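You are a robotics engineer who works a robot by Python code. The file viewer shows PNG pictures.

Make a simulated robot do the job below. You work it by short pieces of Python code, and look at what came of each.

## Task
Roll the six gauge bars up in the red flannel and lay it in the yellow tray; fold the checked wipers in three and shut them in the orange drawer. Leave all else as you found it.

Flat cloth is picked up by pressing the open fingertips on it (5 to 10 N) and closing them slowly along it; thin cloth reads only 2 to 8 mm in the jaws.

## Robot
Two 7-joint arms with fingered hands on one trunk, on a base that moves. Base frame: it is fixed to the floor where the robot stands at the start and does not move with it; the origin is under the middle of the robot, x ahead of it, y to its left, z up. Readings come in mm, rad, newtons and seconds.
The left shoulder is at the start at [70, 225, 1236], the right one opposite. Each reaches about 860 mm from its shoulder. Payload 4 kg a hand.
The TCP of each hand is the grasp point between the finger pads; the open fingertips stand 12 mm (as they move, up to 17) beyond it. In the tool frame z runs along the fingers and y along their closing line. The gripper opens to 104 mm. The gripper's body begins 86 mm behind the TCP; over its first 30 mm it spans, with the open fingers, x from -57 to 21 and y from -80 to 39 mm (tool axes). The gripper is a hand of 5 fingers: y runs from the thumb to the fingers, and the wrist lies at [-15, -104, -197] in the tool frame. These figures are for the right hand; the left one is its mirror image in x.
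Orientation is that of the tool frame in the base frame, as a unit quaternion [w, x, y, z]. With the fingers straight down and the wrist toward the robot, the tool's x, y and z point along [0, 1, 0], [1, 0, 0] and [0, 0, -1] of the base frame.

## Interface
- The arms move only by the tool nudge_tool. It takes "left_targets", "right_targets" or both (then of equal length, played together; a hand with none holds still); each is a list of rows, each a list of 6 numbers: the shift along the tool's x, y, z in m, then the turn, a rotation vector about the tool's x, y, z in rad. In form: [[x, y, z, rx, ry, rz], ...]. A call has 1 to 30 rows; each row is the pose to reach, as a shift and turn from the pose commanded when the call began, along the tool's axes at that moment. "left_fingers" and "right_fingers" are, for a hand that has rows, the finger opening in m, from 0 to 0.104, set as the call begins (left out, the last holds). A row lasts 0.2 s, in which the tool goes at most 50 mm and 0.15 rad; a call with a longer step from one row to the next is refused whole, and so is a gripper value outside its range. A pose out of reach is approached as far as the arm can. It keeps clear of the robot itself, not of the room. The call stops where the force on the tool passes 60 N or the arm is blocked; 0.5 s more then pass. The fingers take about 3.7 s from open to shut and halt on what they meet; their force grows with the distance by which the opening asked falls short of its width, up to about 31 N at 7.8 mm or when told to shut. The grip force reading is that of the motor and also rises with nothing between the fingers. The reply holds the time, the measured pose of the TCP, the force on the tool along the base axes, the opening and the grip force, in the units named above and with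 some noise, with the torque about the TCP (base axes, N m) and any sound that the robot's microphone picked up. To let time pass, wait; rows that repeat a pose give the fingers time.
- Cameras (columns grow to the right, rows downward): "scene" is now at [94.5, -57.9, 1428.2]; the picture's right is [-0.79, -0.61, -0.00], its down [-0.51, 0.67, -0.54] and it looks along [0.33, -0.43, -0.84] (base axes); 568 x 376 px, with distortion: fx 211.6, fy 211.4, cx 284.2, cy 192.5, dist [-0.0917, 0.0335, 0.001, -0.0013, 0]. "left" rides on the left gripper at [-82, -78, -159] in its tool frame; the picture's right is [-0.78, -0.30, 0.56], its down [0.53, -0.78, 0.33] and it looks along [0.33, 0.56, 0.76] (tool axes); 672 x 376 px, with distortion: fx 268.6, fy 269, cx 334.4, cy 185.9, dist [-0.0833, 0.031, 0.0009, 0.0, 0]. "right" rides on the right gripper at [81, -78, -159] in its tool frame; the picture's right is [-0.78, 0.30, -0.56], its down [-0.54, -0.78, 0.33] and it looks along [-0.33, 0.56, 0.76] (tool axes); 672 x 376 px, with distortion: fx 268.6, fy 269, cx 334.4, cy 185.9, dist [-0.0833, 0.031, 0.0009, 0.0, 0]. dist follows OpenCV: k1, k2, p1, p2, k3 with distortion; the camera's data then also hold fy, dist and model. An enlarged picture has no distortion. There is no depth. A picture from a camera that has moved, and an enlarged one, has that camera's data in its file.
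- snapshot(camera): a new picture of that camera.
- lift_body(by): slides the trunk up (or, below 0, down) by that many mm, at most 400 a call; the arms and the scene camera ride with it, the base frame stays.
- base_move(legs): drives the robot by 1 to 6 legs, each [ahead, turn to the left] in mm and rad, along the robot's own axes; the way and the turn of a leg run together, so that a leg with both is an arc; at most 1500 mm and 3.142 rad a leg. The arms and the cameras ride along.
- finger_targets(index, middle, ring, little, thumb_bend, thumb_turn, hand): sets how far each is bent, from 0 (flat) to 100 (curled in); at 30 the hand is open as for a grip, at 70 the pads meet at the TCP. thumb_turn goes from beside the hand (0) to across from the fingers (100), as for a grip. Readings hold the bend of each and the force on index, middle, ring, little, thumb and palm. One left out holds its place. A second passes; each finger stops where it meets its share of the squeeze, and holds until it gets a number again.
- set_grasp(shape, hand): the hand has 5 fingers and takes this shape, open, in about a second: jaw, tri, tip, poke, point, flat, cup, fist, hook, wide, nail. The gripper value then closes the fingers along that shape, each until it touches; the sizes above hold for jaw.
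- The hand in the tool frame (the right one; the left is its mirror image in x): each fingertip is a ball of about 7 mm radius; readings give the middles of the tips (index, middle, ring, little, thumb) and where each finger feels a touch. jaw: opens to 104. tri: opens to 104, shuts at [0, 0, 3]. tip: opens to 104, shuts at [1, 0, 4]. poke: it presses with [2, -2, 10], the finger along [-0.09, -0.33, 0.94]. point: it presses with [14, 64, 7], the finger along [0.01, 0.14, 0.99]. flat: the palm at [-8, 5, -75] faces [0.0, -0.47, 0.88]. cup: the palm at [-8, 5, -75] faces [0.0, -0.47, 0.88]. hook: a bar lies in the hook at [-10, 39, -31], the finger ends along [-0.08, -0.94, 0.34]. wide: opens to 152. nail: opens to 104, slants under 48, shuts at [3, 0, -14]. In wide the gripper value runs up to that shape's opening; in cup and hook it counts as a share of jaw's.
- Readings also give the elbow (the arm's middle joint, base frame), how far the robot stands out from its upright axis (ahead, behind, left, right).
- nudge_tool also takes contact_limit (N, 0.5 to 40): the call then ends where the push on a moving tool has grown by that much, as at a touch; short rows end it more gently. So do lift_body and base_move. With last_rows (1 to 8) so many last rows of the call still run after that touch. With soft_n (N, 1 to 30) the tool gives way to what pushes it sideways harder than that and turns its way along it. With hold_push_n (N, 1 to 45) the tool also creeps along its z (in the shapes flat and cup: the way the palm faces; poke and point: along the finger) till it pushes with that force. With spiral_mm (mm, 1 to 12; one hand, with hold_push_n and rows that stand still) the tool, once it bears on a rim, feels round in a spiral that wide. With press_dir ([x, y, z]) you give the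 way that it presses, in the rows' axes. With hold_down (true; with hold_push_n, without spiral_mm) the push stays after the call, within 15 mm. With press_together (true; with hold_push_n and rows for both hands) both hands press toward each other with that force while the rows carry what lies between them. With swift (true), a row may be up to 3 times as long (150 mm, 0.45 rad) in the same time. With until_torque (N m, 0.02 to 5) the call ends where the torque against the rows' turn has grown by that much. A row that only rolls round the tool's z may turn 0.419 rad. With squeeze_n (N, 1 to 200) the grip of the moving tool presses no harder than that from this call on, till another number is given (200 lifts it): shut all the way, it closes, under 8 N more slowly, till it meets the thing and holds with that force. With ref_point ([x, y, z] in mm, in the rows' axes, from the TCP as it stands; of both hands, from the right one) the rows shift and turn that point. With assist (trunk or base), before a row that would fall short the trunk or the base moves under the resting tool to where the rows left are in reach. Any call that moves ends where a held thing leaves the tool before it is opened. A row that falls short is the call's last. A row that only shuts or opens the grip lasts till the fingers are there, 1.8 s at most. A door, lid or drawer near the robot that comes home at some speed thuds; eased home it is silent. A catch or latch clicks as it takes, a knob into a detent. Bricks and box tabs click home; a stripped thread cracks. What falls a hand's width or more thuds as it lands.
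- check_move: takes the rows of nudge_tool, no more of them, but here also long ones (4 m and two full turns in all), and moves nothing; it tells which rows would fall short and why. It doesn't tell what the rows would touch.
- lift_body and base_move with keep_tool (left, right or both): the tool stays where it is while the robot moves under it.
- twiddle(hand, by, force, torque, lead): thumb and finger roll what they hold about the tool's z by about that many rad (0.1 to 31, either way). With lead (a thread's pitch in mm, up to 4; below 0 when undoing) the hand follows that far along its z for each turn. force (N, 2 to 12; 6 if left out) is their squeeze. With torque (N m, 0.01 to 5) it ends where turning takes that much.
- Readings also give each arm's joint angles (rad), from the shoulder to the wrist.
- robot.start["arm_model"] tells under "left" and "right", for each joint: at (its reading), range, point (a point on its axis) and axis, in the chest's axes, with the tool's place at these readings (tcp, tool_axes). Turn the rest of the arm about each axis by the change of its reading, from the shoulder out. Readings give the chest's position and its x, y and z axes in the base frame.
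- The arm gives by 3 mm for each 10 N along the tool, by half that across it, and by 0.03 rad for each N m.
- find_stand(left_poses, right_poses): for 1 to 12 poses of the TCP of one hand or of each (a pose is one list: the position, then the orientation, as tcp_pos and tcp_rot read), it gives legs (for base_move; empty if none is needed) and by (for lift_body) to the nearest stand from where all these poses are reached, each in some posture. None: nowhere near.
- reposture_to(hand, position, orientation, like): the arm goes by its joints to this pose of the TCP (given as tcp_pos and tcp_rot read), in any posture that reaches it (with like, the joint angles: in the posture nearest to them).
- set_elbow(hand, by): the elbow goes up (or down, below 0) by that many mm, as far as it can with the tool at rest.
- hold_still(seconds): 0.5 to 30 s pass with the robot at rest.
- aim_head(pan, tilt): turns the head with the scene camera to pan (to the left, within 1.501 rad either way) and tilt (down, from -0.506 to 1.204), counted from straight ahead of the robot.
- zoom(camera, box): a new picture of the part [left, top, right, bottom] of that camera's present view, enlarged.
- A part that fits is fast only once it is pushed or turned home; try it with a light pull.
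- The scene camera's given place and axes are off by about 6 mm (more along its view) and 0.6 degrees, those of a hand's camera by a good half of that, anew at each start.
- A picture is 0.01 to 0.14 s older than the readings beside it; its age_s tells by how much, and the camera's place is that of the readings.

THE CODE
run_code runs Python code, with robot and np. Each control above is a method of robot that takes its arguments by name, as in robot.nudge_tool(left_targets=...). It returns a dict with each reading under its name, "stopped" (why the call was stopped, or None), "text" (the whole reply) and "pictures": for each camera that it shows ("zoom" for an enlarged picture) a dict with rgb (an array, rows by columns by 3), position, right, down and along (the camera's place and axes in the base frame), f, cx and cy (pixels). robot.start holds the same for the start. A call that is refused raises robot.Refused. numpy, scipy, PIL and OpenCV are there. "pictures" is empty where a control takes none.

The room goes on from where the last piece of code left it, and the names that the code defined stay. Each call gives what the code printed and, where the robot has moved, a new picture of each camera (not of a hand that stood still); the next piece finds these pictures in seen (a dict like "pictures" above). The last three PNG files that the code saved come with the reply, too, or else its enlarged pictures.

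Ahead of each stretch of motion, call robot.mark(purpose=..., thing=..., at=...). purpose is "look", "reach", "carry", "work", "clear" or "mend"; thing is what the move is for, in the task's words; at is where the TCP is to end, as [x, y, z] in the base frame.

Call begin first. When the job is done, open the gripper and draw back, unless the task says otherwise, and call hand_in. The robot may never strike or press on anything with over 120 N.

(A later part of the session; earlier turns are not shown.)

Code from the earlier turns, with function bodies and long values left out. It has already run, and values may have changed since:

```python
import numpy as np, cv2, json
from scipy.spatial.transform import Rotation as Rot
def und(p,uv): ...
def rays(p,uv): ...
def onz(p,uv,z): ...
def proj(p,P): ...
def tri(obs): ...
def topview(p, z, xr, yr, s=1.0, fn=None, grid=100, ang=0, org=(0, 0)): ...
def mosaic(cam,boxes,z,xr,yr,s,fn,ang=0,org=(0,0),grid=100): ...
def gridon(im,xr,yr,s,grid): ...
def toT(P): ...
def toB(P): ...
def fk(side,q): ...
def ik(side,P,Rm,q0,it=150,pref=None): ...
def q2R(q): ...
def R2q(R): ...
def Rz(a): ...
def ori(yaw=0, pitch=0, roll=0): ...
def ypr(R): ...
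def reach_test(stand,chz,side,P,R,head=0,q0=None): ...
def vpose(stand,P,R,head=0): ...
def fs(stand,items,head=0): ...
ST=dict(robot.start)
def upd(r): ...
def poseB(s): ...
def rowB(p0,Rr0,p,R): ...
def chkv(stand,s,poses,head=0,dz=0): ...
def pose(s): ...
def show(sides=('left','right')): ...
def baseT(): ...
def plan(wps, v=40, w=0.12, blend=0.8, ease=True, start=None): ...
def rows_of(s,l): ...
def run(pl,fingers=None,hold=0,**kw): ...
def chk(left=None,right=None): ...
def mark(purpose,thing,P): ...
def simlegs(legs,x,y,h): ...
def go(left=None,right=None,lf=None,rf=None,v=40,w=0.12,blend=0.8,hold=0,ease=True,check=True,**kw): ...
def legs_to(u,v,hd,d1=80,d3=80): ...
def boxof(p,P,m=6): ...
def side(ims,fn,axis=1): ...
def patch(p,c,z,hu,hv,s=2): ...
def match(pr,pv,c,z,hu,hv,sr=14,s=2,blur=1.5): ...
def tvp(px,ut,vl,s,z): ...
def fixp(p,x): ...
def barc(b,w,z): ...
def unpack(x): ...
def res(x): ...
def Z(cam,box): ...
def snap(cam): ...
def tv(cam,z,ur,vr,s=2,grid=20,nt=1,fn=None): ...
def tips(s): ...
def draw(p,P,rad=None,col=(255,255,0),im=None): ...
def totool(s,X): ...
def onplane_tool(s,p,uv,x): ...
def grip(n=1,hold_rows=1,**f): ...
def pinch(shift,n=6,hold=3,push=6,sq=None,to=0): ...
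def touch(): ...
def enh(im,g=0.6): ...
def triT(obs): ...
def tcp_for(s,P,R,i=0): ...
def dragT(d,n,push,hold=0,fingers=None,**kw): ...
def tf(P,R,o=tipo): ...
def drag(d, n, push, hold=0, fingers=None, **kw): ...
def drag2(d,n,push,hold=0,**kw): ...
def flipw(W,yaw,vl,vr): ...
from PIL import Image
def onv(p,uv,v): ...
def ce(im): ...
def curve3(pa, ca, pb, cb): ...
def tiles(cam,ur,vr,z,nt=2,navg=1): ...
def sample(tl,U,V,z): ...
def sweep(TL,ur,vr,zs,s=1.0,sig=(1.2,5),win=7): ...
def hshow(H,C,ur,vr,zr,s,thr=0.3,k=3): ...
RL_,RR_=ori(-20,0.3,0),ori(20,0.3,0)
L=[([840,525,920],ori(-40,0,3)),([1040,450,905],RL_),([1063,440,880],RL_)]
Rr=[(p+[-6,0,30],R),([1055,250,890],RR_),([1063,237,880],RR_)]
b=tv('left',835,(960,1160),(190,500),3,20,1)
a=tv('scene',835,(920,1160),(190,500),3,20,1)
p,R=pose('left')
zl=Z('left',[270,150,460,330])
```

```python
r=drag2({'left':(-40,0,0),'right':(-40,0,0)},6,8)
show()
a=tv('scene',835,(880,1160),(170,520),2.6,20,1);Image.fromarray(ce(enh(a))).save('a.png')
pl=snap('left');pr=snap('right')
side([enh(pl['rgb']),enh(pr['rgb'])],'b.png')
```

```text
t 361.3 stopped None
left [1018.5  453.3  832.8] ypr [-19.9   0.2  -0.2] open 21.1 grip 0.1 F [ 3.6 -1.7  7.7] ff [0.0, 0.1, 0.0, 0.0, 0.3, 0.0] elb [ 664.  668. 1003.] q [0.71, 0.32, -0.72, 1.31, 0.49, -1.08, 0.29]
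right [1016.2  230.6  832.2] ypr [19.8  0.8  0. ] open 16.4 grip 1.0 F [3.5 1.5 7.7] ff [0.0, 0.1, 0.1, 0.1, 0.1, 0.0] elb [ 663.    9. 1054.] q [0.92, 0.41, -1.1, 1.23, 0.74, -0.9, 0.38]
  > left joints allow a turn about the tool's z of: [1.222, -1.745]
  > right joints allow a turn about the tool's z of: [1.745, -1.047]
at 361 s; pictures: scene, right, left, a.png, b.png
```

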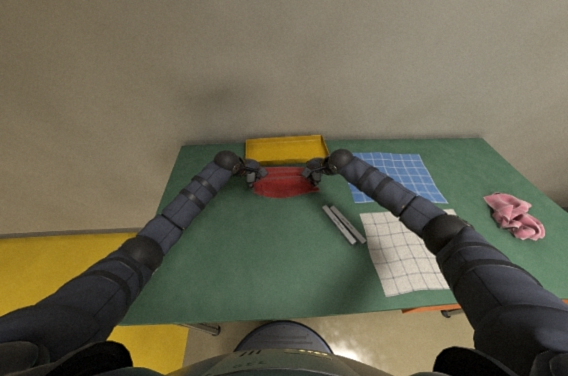

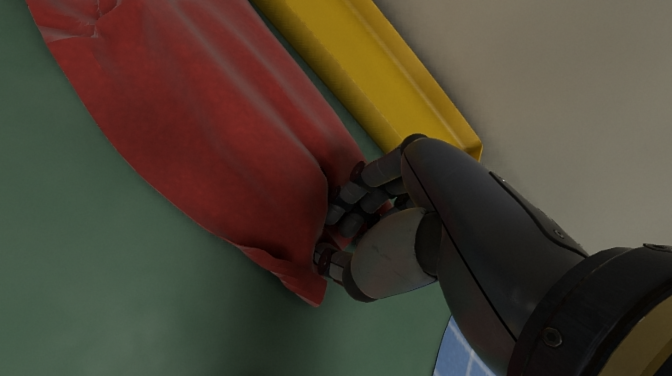

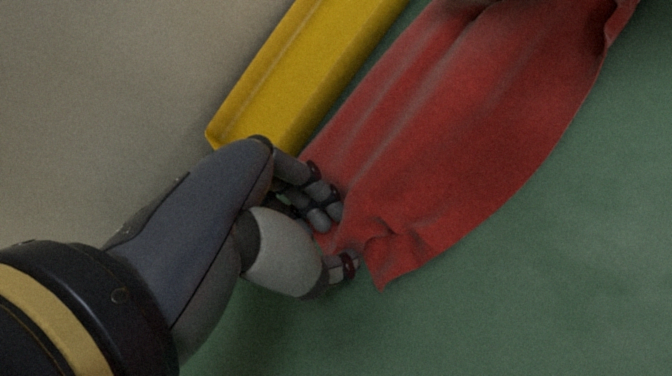

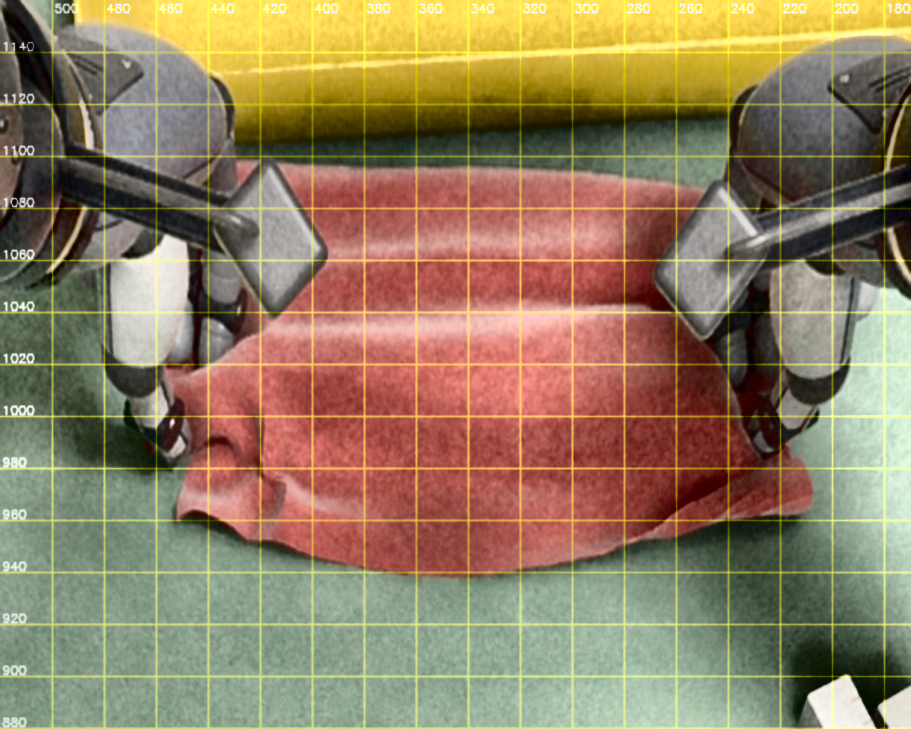

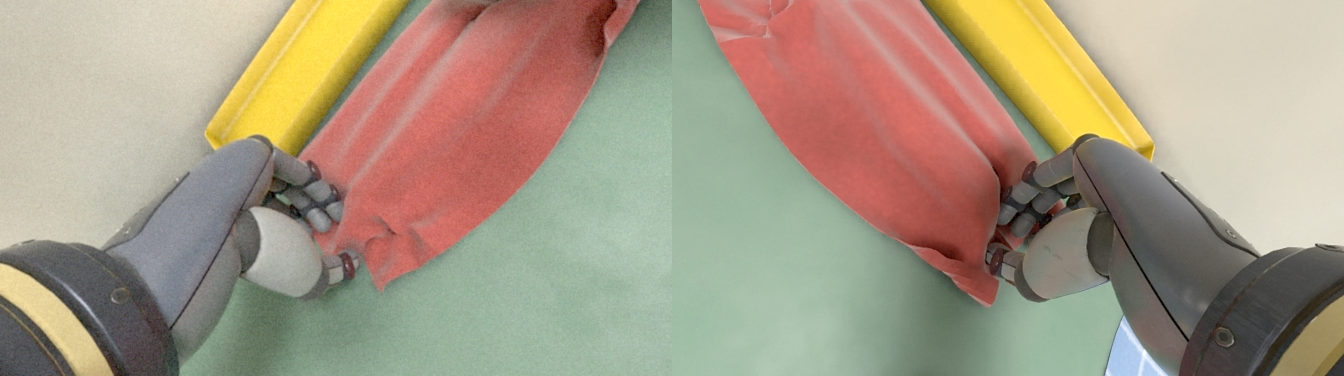

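```python
r=drag2({'left':(-90,42,0),'right':(-90,42,0)},9,8)
show()
a=tv('scene',835,(780,1120),(170,560),2.3,20,1);Image.fromarray(ce(enh(a))).save('a.png')
pl=snap('left');pr=snap('right')
side([enh(pl['rgb']),enh(pr['rgb'])],'b.png')
```

```text
t 363.6 stopped None
left [928.5 494.6 833.5] ypr [-20.    0.4  -0.3] open 19.1 grip 0.2 F [ 3.1 -3.3  9.3] ff [0.0, 0.1, 0.0, 0.1, 0.1, 0.0] elb [596. 738. 983.] q [0.47, 0.53, -0.66, 1.73, 0.47, -1.16, 0.39]
right [924.7 271.1 832.6] ypr [19.8  0.6  0.1] open 14.4 grip 0.9 F [ 3.2 -0.   8.6] ff [0.0, 0.1, 0.0, 0.1, 0.1, 0.1] elb [ 627.  -13. 1027.] q [0.78, 0.49, -1.11, 1.63, 0.52, -1.07, 0.65]
  > left joints allow a turn about the tool's z of: [3.142, -1.92]
  > right joints allow a turn about the tool's z of: [1.745, -2.094]
at 364 s; pictures: scene, right, left, a.png, b.png
```

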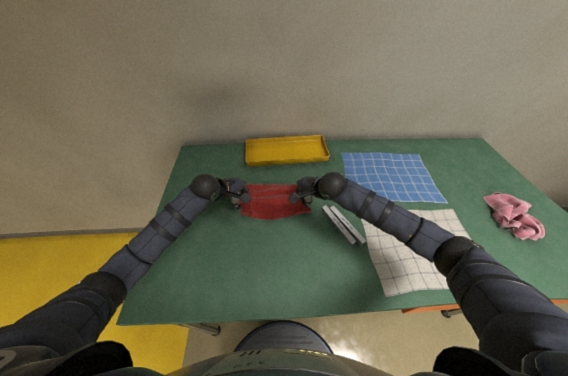

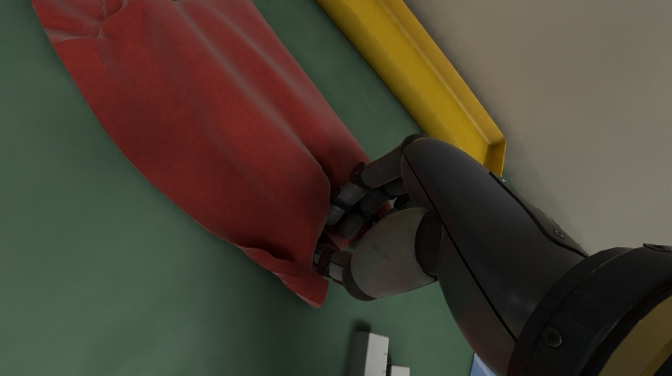

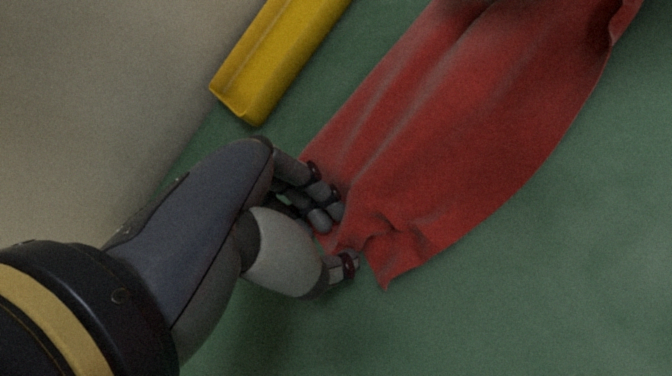

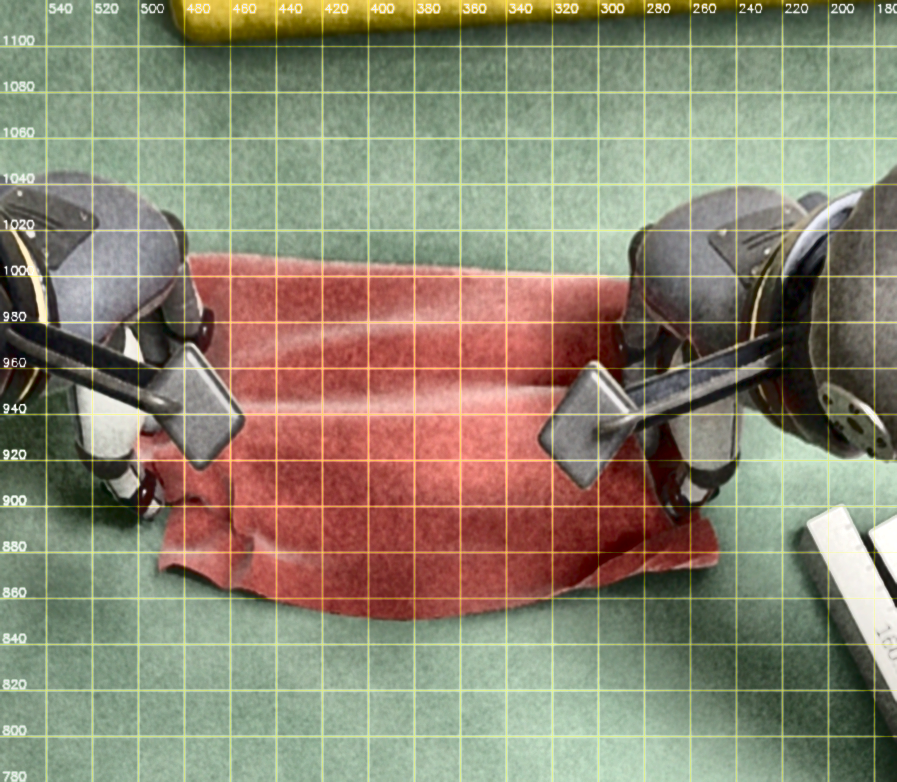

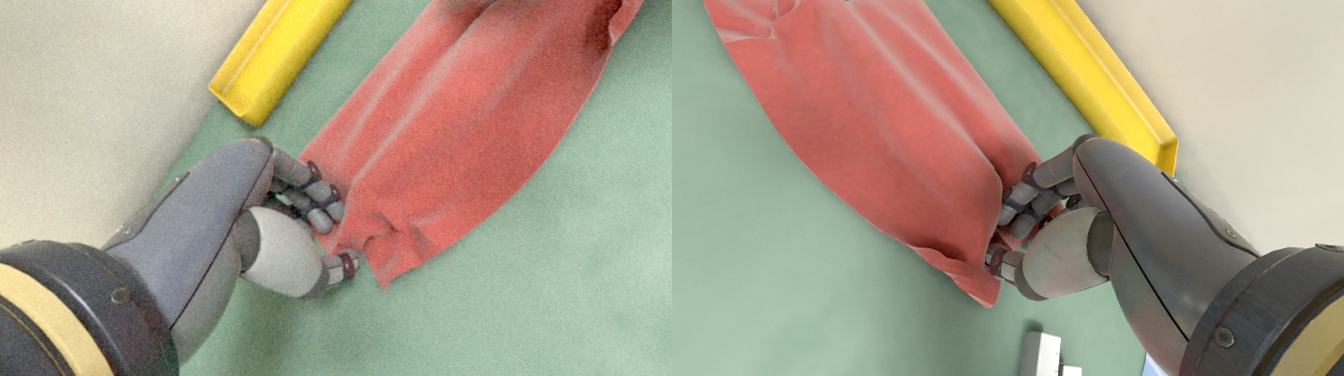

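```python
r=drag2({'left':(-185,4,0),'right':(-185,4,0)},14,8)
show()
pL,RL=pose('left');pR,RR=pose('right')
go(left=[(pL+[0,4,20],None),(pL+[0,15,50],None)],right=[(pR+[0,-4,20],None),(pR+[0,-15,50],None)],v=15)
a=tv('scene',826,(620,880),(200,560),2.6,20,1);Image.fromarray(ce(enh(a))).save('a.png')
pl=snap('left');pr=snap('right')
side([enh(pl['rgb']),enh(pr['rgb'])],'b.png')
```

```text
t 366.9 stopped None
left [743.1 500.  832.9] ypr [-20.    0.2  -0.2] open 20.3 grip 0.1 F [ 3.2 -1.   7.8] ff [0.0, 0.1, 0.0, 0.1, 0.0, 0.1] elb [470. 799. 982.] q [0.01, 0.74, -0.65, 2.31, 0.2, -1.25, 0.65]
right [740.4 275.4 832.8] ypr [19.8  0.6  0.2] open 14.4 grip 0.8 F [2.8 2.2 8.3] ff [0.0, 0.0, 0.0, 0.1, 0.1, 0.0] elb [531. -63. 997.] q [0.45, 0.69, -1.16, 2.23, 0.18, -1.3, 0.92]
  > left joints allow a turn about the tool's z of: [4.538, -1.571]
  > right joints allow a turn about the tool's z of: [1.396, -4.363]
at 369 s; pictures: scene, right, left, a.png, b.png
```

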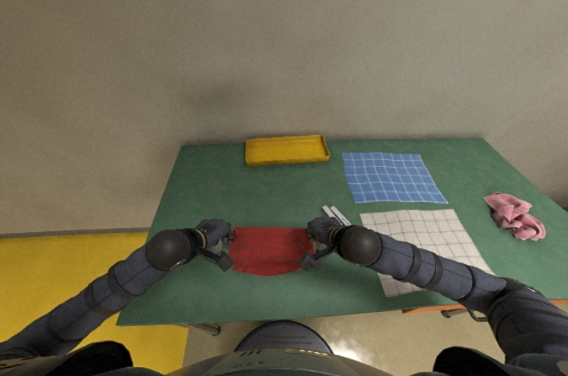

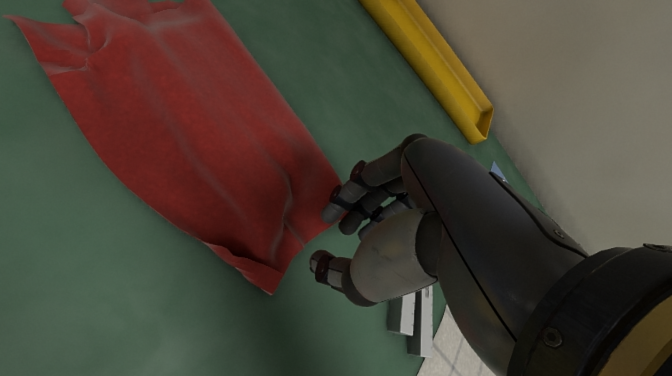

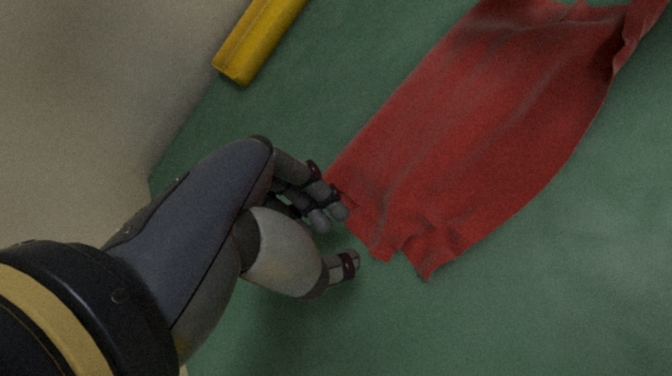

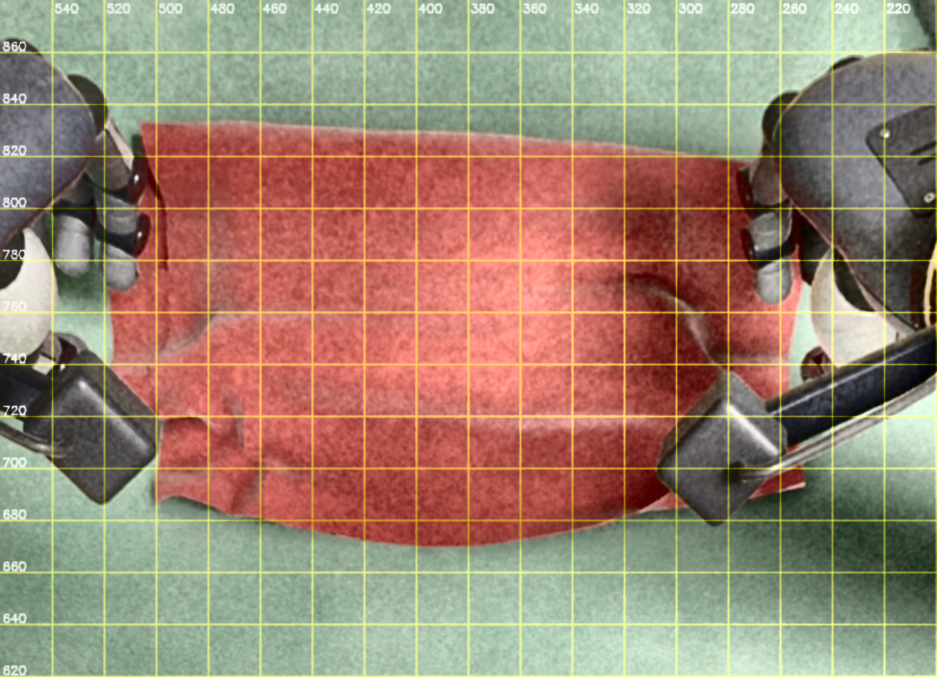

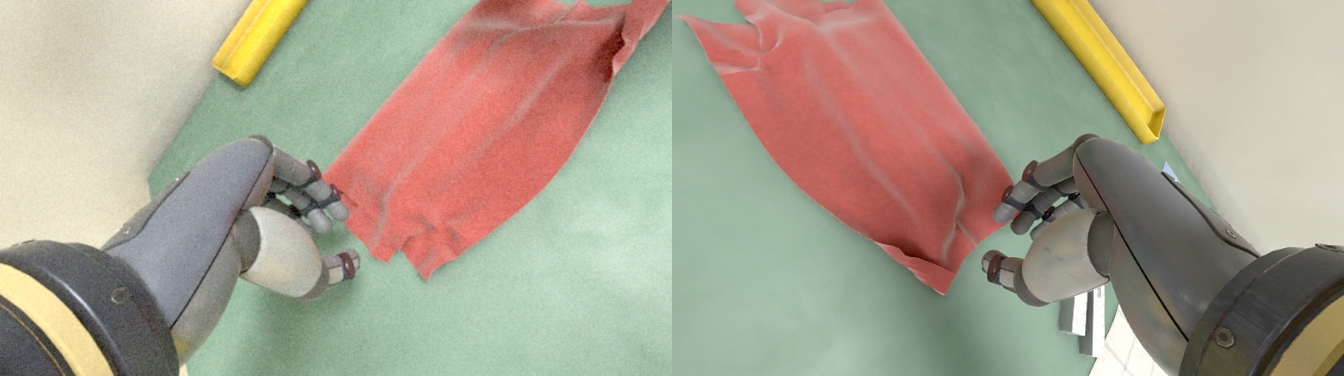

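```python
def orv(yaw,th,pitch=0.3): return Rot.from_rotvec([0,np.radians(th),0]).as_matrix()@ori(yaw,pitch,0)
print(orv(-80,30)@[0,0,1.])
a=tv('right',824,(640,760),(230,530),3.3,10,1);b=tv('left',824,(640,760),(230,530),3.3,10,1)
side([ce(enh(a)),ce(enh(b))],'a.png',0)
```

```text
[-0.5  -0.01 -0.87]
at 369 s; pictures: a.png
```

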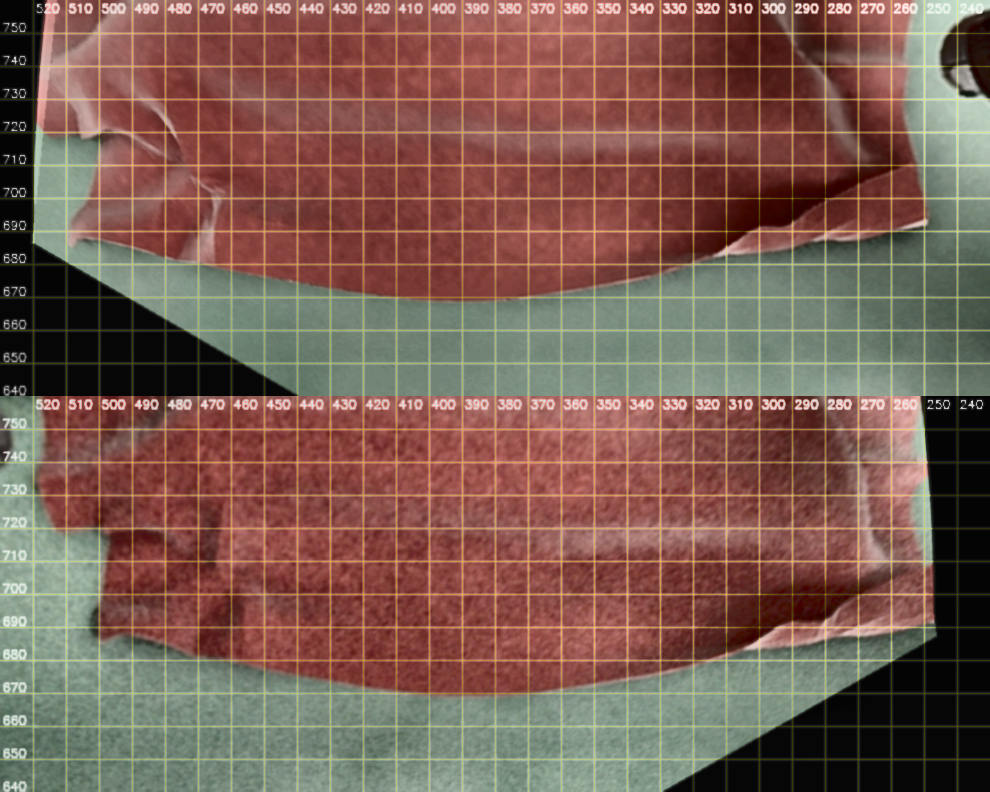

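```python
def flipW(pts,vL,vR):
    return [([u,vL,z],orv(-y,t)) for u,z,y,t in pts],[([u,vR,z],orv(y,t)) for u,z,y,t in pts]
pts=[(689,833,76,0),(690,870,76,0),(720,945,74,6),(800,995,72,14),(900,965,68,22),(965,890,65,28),(980,840,65,30),(1005,840,65,30)]
L,Rr=flipW(pts,462,326)
chk(L,Rr)
c,h=baseT()
for dz in(-60,-100):
    for s,l in(('left',L),('right',Rr)):
        print(dz,s,[round(float(reach_test(c,c[2]+dz,s,P,R,h)[1]),0) for P,R in l])
```

```text
chk: left hand would fall short: row 7, 8 (row 7: the arm is stretched; short by 4.0 mm and 0.0 rad; the last pose is in reach with the trunk moved by -150.0 mm; with assist the robot looks for a place from which the rows are in reach) | right hand would fall short: row 7, 8 (row 7: joint 4 at its end (1 is at the shoulder); short by 44.0 mm and 0.035 rad; no clear posture reaches the last pose from here; it does with the base 100.0 mm ahead and 0.0 to the left and the trunk moved by -150.0; with assist the robot looks for a place from which the rows are in reach)
-60 left [0.0, 0.0, 0.0, 0.0, 0.0, 0.0, 0.0, 13.0]
-60 right [0.0, 0.0, 0.0, 0.0, 0.0, 0.0, 11.0, 32.0]
-100 left [0.0, 0.0, 0.0, 0.0, 0.0, 0.0, 0.0, 2.0]
-100 right [0.0, 0.0, 0.0, 0.0, 0.0, 0.0, 4.0, 26.0]
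at 369 s; pictures: scene
```

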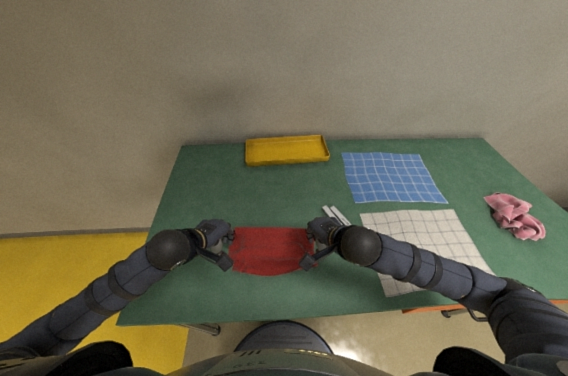

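```python
for dz in(0,-80,-130):
  for y,t in((65,20),(55,25),(55,20),(50,30),(45,30)):
    print(dz,y,t,[[round(float(reach_test(c,c[2]+dz,s,[u,v,838],orv(sg*y,t),h)[1]),0) for u in(980,1005)] for s,v,sg in(('left',462,-1),('right',326,1))])
```

```text
0 65 20 [[0.0, 0.0], [0.0, 18.0]]
0 55 25 [[0.0, 0.0], [0.0, 20.0]]
0 55 20 [[0.0, 0.0], [0.0, 3.0]]
0 50 30 [[0.0, 2.0], [6.0, 27.0]]
0 45 30 [[0.0, 0.0], [1.0, 22.0]]
-80 65 20 [[0.0, 0.0], [0.0, 0.0]]
-80 55 25 [[0.0, 0.0], [0.0, 1.0]]
-80 55 20 [[0.0, 0.0], [0.0, 0.0]]
-80 50 30 [[0.0, 0.0], [0.0, 10.0]]
-80 45 30 [[0.0, 0.0], [0.0, 4.0]]
-130 65 20 [[0.0, 0.0], [0.0, 0.0]]
-130 55 25 [[0.0, 0.0], [0.0, 0.0]]
-130 55 20 [[0.0, 0.0], [0.0, 0.0]]
-130 50 30 [[0.0, 0.0], [0.0, 4.0]]
-130 45 30 [[0.0, 0.0], [0.0, 0.0]]
at 369 s; pictures: none, as the robot has not moved
```

```python
mark('mend','red flannel, outer flap',[689,470,833])
upd(robot.lift_body(by=-110,keep_tool='both'));print(baseT(),ST['stopped'])
pts=[(689,833,76,0),(690,870,76,0),(720,945,73,5),(800,995,68,12),(900,965,62,19),(965,890,58,23),(980,840,58,24),(1000,840,58,22)]
L,Rr=flipW(pts,462,326);chk(L,Rr)
go(left=[([705,482,875],orv(-55,0)),([690,470,852],orv(-76,0))],right=[([705,300,875],orv(55,0)),([690,318,852],orv(76,0))],lf=20,rf=20,v=25,w=0.13)
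show();print(tips('left').round(),tips('right').round())
zl=Z('left',[270,160,460,310]);zr=Z('right',[210,170,400,320])
tl=tips('left');tr=tips('right');tl[:,2]=823;tr[:,2]=823
side([draw(zl,tl[[0,1,4]],None,(0,0,255),enh(zl['rgb'])),draw(zr,tr[[0,1,4]],None,(0,0,255),enh(zr['rgb']))],'a.png')
```

```text
(array([ 360.31,  366.65, 1196.3 ]), np.float64(-2.9803600588833112)) None
chk: every row is in reach
t 372.4 stopped None
left [689.9 469.5 851.1] ypr [-75.8   0.3   0.3] open 20.3 grip 0.0 F [ 0.6 -0.5 -0.8] ff [0.0, 0.0, 0.0, 0.0, 0.1, 0.1] elb [ 526.  842. 1003.] q [0.28, 0.94, -0.73, 2.37, 1.03, -1.12, -0.24]
right [689.7 318.1 850.7] ypr [76.3  0.3 -0.1] open 19.5 grip 0.0 F [-0.4 -1.1 -0.2] ff [0.0, 0.0, 0.0, 0.0, 0.1, 0.1] elb [ 583.  -82. 1012.] q [0.73, 0.75, -1.23, 2.26, 0.96, -1.07, -0.03]
  > left joints allow a turn about the tool's z of: [4.363, -0.524]
  > right joints allow a turn about the tool's z of: [1.92, -3.665]
[[689. 452. 848.]
 [705. 456. 847.]
 [720. 457. 852.]
 [736. 461. 864.]
 [685. 487. 849.]] [[687. 337. 847.]
 [704. 332. 847.]
 [720. 328. 851.]
 [736. 327. 863.]
 [686. 301. 848.]]
at 372 s; pictures: scene, right, left, a.png
```

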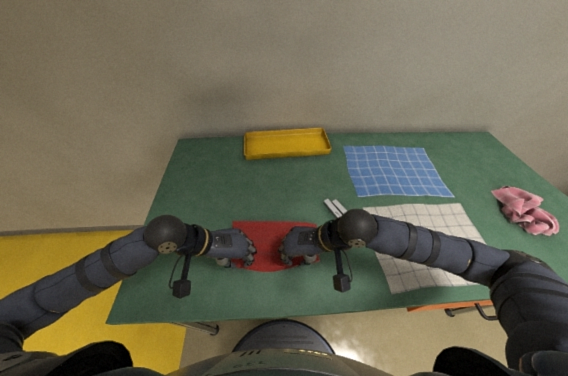

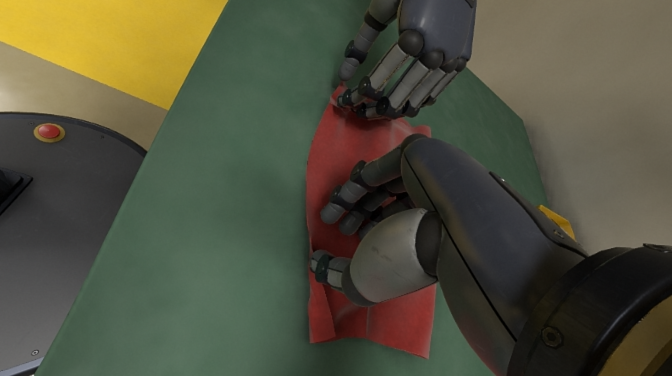

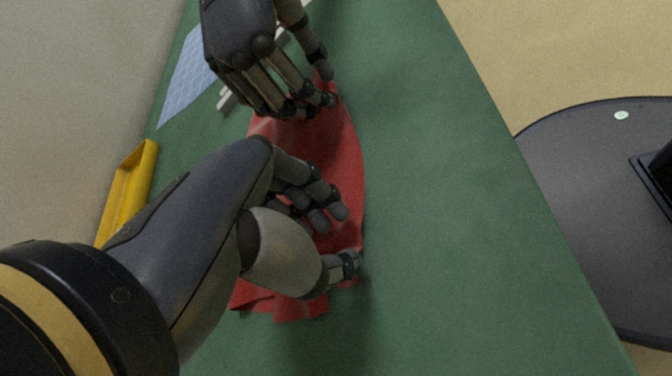

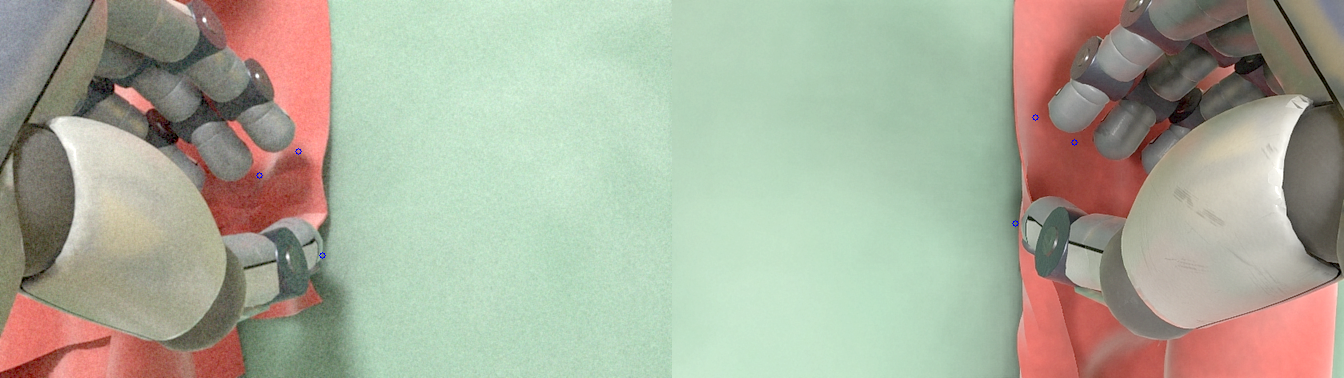

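```python
go(left=[([694,470,835.5],orv(-85,0))],right=[([695,318,835.5],orv(85,0))],v=8,w=0.08)
r=grip(n=4,left=20,right=20,hold_push_n=7)
show()
r=pinch({'left':7,'right':7},n=4,hold=3,push=7,sq=25)
show()
pL,RL=pose('left');pR,RR=pose('right')
go(left=[(pL+[0,0,15],None),(pL+[2,0,40],None)],right=[(pR+[0,0,15],None),(pR+[2,0,40],None)],v=[10,18])
show()
pl=snap('left');pr=snap('right')
side([enh(pl['rgb']),enh(pr['rgb'])],'b.png')
```

```text
t 374.7 stopped None
left [694.3 469.3 833.1] ypr [-85.2   0.5   0.5] open 20.3 grip 0.1 F [1.9 1.6 6. ] ff [0.1, 0.0, 0.0, 0.0, 0.0, 0.0] elb [ 534.  837. 1001.] q [0.32, 0.92, -0.78, 2.27, 1.16, -1.11, -0.48]
right [694.2 318.1 833.1] ypr [84.7  0.6 -0.3] open 19.9 grip 0.0 F [-1.5 -0.8  5.8] ff [0.0, 0.1, 0.0, 0.0, 0.0, 0.0] elb [ 588.  -79. 1014.] q [0.76, 0.74, -1.27, 2.17, 1.09, -1.02, -0.26]
  > left joints allow a turn about the tool's z of: [4.014, -2.443]
  > right joints allow a turn about the tool's z of: [2.094, -3.491]
t 376.7 stopped None
left [694.2 462.  833.2] ypr [-85.5   0.6   0.5] open 0.0 grip 24.7 F [ 0.3 -2.2  6.6] ff [0.0, 0.1, 0.1, 0.1, 0.1, 0.0] elb [539. 832. 996.] q [0.33, 0.9, -0.79, 2.26, 1.14, -1.12, -0.47]
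right [694.5 327.8 833.3] ypr [85.2  0.7 -0.4] open 0.0 grip 25.1 F [-0.2  5.2  6. ] ff [0.1, 0.0, 0.1, 0.0, 0.0, 0.0] elb [ 594.  -71. 1010.] q [0.76, 0.71, -1.27, 2.16, 1.08, -1.03, -0.25]
  > left joints allow a turn about the tool's z of: [4.014, -2.443]
  > right joints allow a turn about the tool's z of: [2.094, -3.491]
t 378.4 stopped None
left [696.5 463.3 869.4] ypr [-85.2   0.2  -0.2] open 0.0 grip 7.0 F [-0.   1.1 -0.8] ff [0.0, 0.0, 0.1, 0.0, 0.0, 0.0] elb [ 553.  833. 1005.] q [0.4, 0.91, -0.75, 2.32, 1.21, -1.21, -0.4]
right [697.9 324.9 869.5] ypr [84.7  0.2  0.2] open 0.0 grip 7.7 F [ 0.5 -0.1  0.3] ff [0.1, 0.1, 0.0, 0.0, 0.0, 0.0] elb [ 605.  -73. 1024.] q [0.83, 0.71, -1.23, 2.21, 1.15, -1.1, -0.2]
  > left joints allow a turn about the tool's z of: [3.665, -0.524]
  > right joints allow a turn about the tool's z of: [1.396, -3.491]
at 379 s; pictures: scene, right, left, b.png
```

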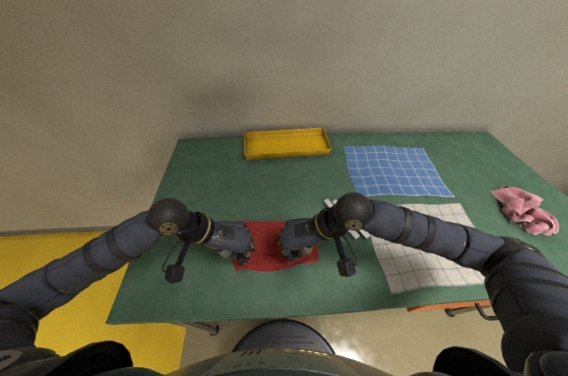

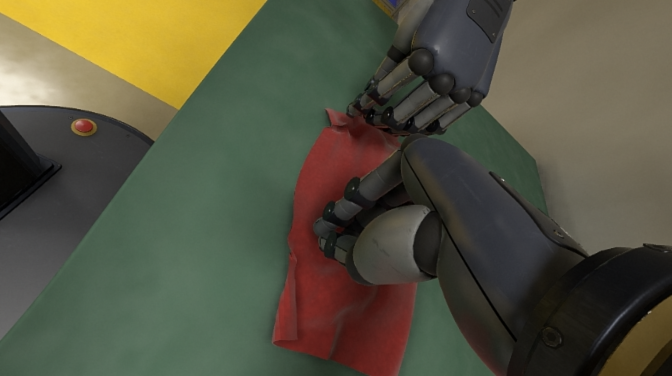

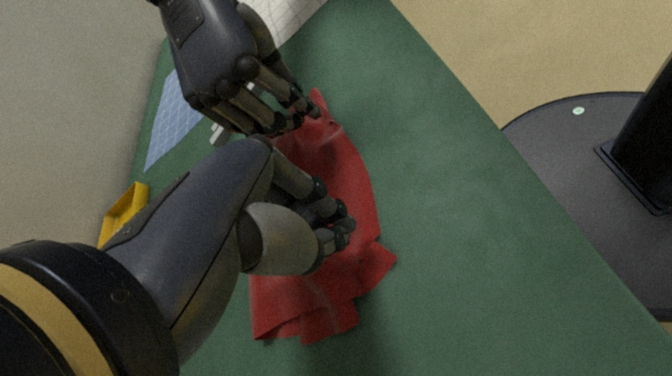

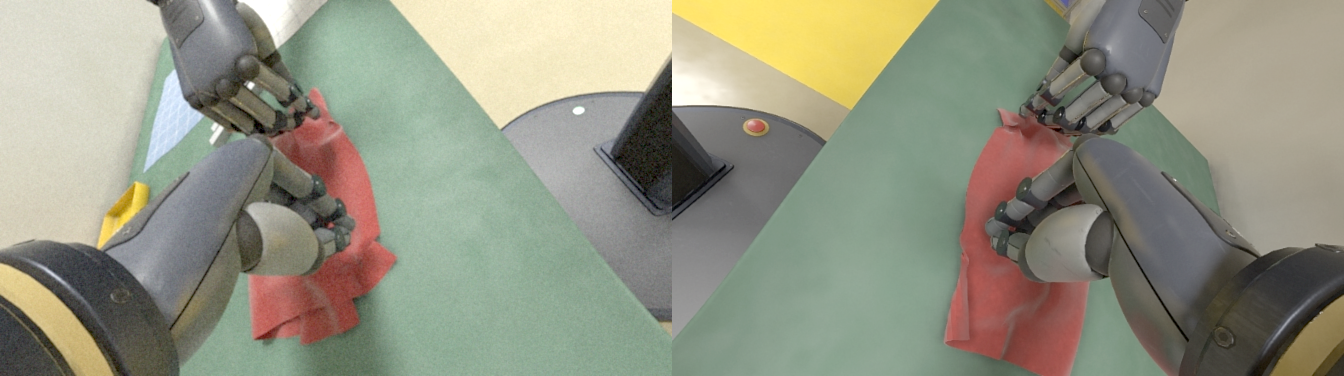

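```python
a=tv('right',824,(640,760),(230,530),3.3,10,1);b=tv('left',824,(640,760),(230,530),3.3,10,1)
side([ce(enh(a)),ce(enh(b))],'a.png',0)
zl=Z('left',[290,190,430,310]);zr=Z('right',[240,190,380,330])
side([ce(enh(zl['rgb'])),ce(enh(zr['rgb']))],'b.png')
print(ST['left_fingertips'],ST['right_fingertips'])
```

```text
[[-6.7, 7.0, 4.4], [10.1, -0.2, 3.2], [28.5, 3.4, 0.4], [41.2, 11.0, -12.1], [0.1, -0.5, 1.8]] [[7.5, 6.0, 4.9], [-11.6, 0.9, 3.6], [-27.9, 3.1, 0.1], [-42.2, 4.2, -12.8], [-0.4, -0.8, 2.0]]
at 379 s; pictures: a.png, b.png
```

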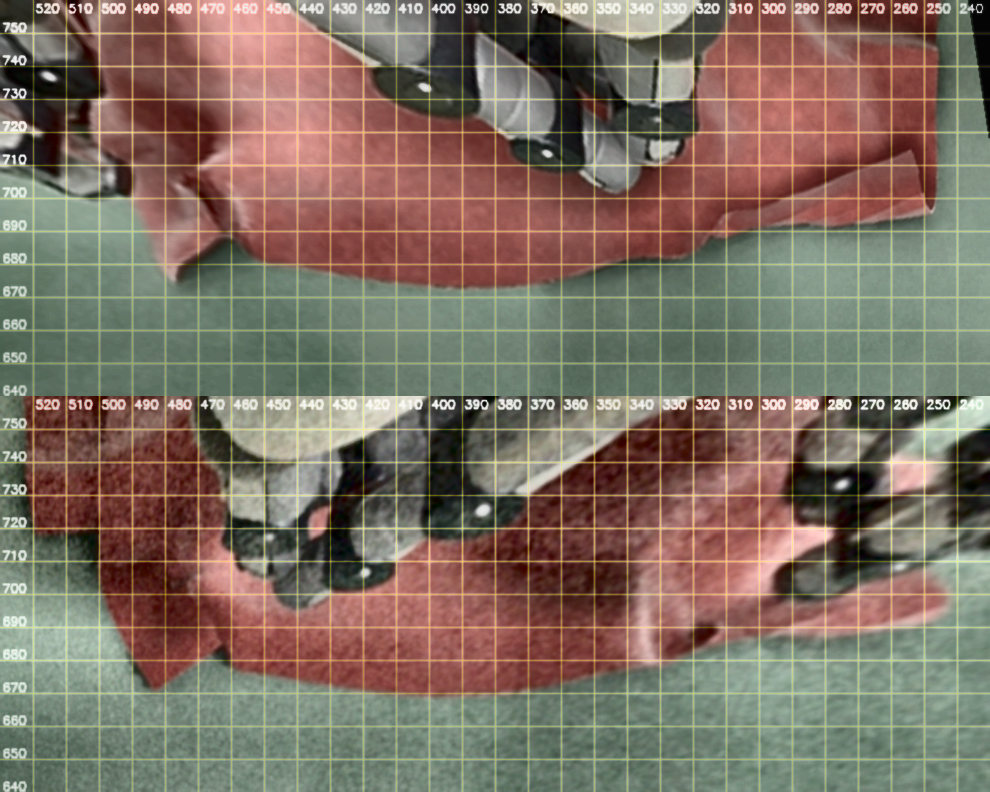

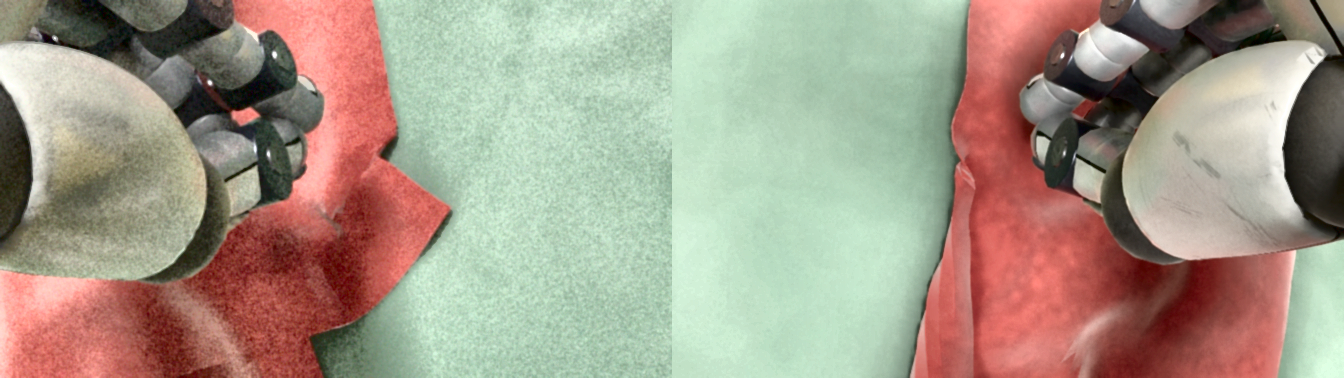

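```python
go(left=[([697,459,858],None),([697,458,835.5],orv(-86,0))],right=[([701,314,858],None),([702,312,835.5],orv(86,0))],lf=34,rf=34,v=[3,8],w=0.08)
r=grip(n=4,left=34,right=34,hold_push_n=7)
show()
zl=Z('left',[270,160,460,310]);zr=Z('right',[210,170,400,320]);i1=np.concatenate([enh(zl['rgb']),enh(zr['rgb'])],1)
r=pinch({'left':14,'right':14},n=6,hold=3,push=7,sq=20)
show()
zl=Z('left',[270,160,460,310]);zr=Z('right',[210,170,400,320]);i2=np.concatenate([enh(zl['rgb']),enh(zr['rgb'])],1)
side([i1,i2],'a.png',0)
print(ST['left_fingertips'],ST['right_fingertips'])
```

```text
t 382.6 stopped None
left [697.4 457.2 832.7] ypr [-85.8   0.7   0.7] open 35.9 grip 0.1 F [0.7 1.  7. ] ff [0.0, 0.0, 0.1, 0.0, 0.0, 0.0] elb [542. 828. 993.] q [0.34, 0.88, -0.8, 2.26, 1.13, -1.13, -0.47]
right [702.2 312.7 832.4] ypr [86.2  0.8 -0.5] open 36.3 grip 6.7 F [-0.5  0.9  4.9] ff [0.0, 0.0, 0.0, 0.0, 0.1, 0.0] elb [ 588.  -81. 1017.] q [0.76, 0.75, -1.25, 2.14, 1.14, -1.01, -0.33]
  > left joints allow a turn about the tool's z of: [4.014, -2.443]
  > right joints allow a turn about the tool's z of: [2.269, -3.316]
t 384.8 stopped stopped in row 8 (right hand): the held thing left the tool; the commanded pose is now the measured one
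left [699.8 442.9 833. ] ypr [-85.8   0.9   1. ] open 6.2 grip 20.2 F [0.3 0.6 1.1] ff [0.0, 0.0, 0.0, 0.1, 0.0, 0.0] elb [549. 817. 983.] q [0.36, 0.83, -0.82, 2.25, 1.09, -1.15, -0.44]
right [704.1 326.8 833. ] ypr [86.1  1.  -0.8] open 0.0 grip 0.0 F [0.  1.7 0.1] ff [0.0, 0.0, 0.0, 0.0, 0.1, 0.0] elb [ 596.  -71. 1010.] q [0.77, 0.7, -1.26, 2.13, 1.11, -1.02, -0.3]
  > left joints allow a turn about the tool's z of: [4.189, -2.269]
  > right joints allow a turn about the tool's z of: [2.094, -3.491]
  > stopped in row 8 (right hand): the held thing left the tool; the commanded pose is now the measured one
[[-6.5, 8.7, 3.1], [11.0, 4.8, 1.1], [26.6, 6.8, 0.0], [42.1, 17.4, -11.9], [-1.0, 2.6, -2.3]] [[6.2, 6.5, 4.3], [-11.3, 4.7, 4.0], [-26.9, 2.3, -0.8], [-42.1, 11.8, -11.4], [-0.5, -6.1, 2.8]]
at 385 s; pictures: scene, right, left, a.png
```

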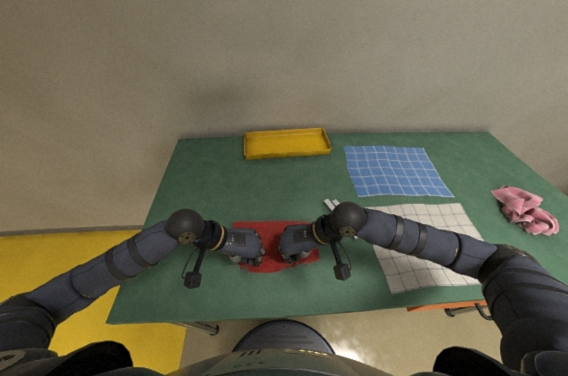

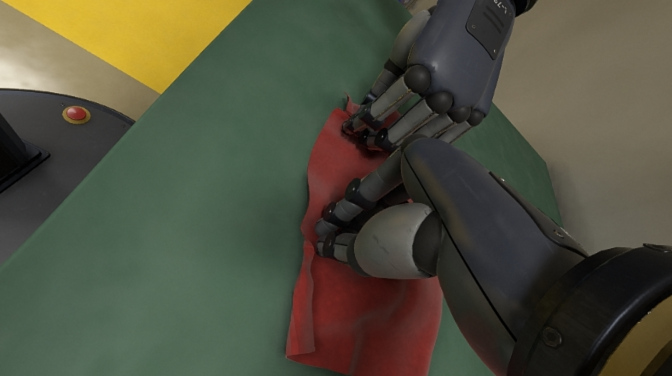

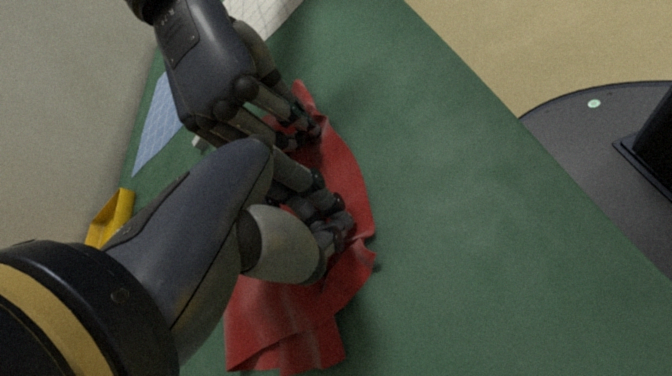

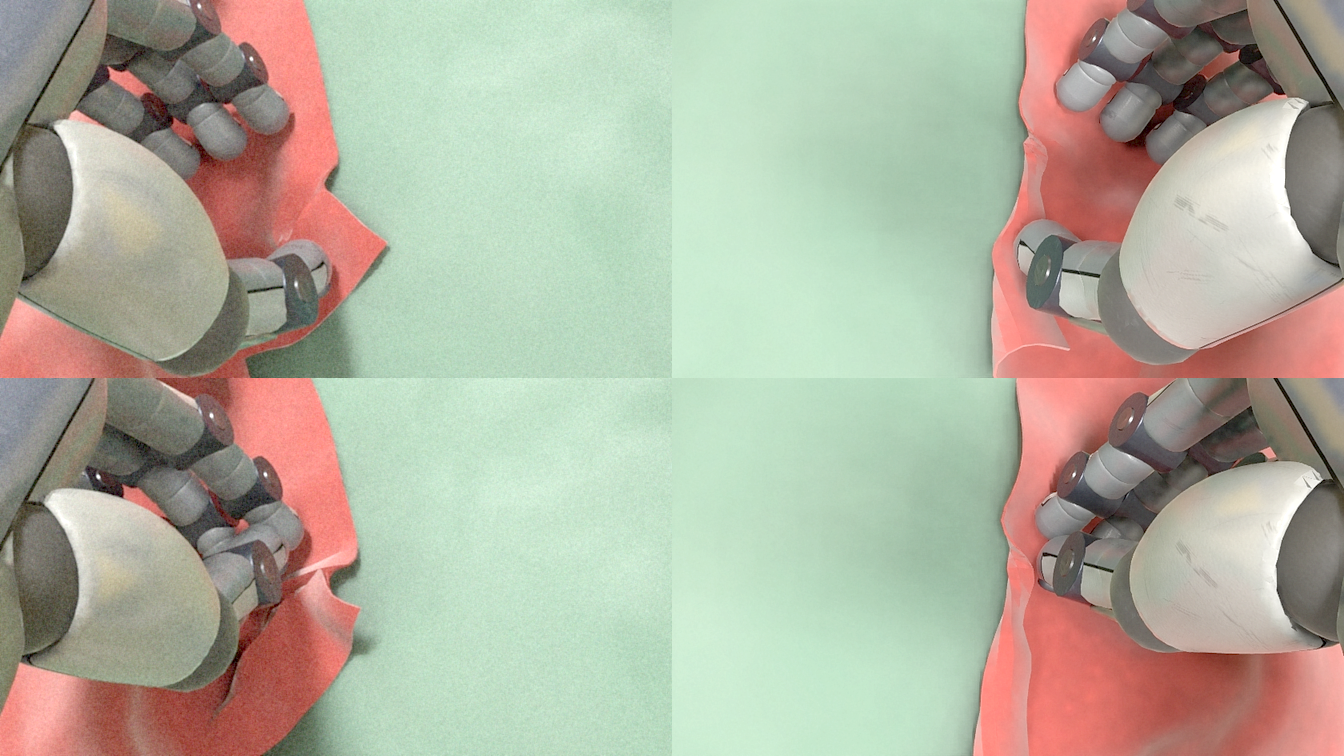

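```python
p,R=pose('right');Rp=orv(86,0,2.0)
go(right=[(p+[0,0,12],None),([698,312,846],Rp),([698,311,836],Rp)],rf=34,v=[6,3,6],w=0.08)
r=grip(n=4,right=34,hold_push_n=8)
show(['right']);print(tips('right').round(1))
zr=Z('right',[210,170,400,320]);i1=enh(zr['rgb'])
r=pinch({'right':14},n=6,hold=3,push=8,sq=20)
show()
zr=Z('right',[210,170,400,320]);side([i1,enh(zr['rgb'])],'a.png')
print(ST['left_fingertips'],ST['right_fingertips'])
```

```text
t 388.6 stopped None
right [697.4 310.5 833.1] ypr [86.   1.8  0.1] open 34.3 grip 0.1 F [ 0.3 -1.5  7.3] ff [0.0, 0.0, 0.0, 0.0, 0.0, 0.0] elb [ 582.  -85. 1017.] q [0.75, 0.76, -1.25, 2.15, 1.16, -1.0, -0.34]
  > right joints allow a turn about the tool's z of: [2.269, -3.491]
[[692.8 334.7 829.5]
 [709.7 333.7 829.3]
 [727.2 333.1 833.8]
 [742.5 334.4 846.4]
 [695.4 285.8 829.3]]
t 391.1 stopped None
left [699.2 442.8 833.2] ypr [-85.9   0.6   1. ] open 0.0 grip 19.8 F [ 0.5 -0.8  2.2] ff [0.1, 0.1, 0.1, 0.1, 0.0, 0.1] elb [550. 816. 983.] q [0.36, 0.83, -0.82, 2.25, 1.09, -1.15, -0.44]
right [698.6 325.4 832.9] ypr [86.2  2.1 -0.1] open 0.0 grip 20.0 F [-0.8  2.   7.5] ff [0.0, 0.1, 0.0, 0.0, 0.0, 0.0] elb [ 590.  -74. 1010.] q [0.75, 0.72, -1.25, 2.14, 1.13, -1.0, -0.32]
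  > right joints allow a turn about the tool's z of: [2.269, -3.491]
[[-7.8, 4.1, 5.0], [10.8, -0.1, 4.1], [27.0, -1.1, 0.2], [42.2, 2.3, -12.8], [1.0, 0.7, 2.2]] [[6.4, 1.2, 3.1], [-11.7, -2.4, 3.4], [-28.2, 0.2, -0.3], [-41.3, 7.3, -11.3], [-3.1, 3.9, -0.9]]
at 391 s; pictures: scene, right, left, a.png
```

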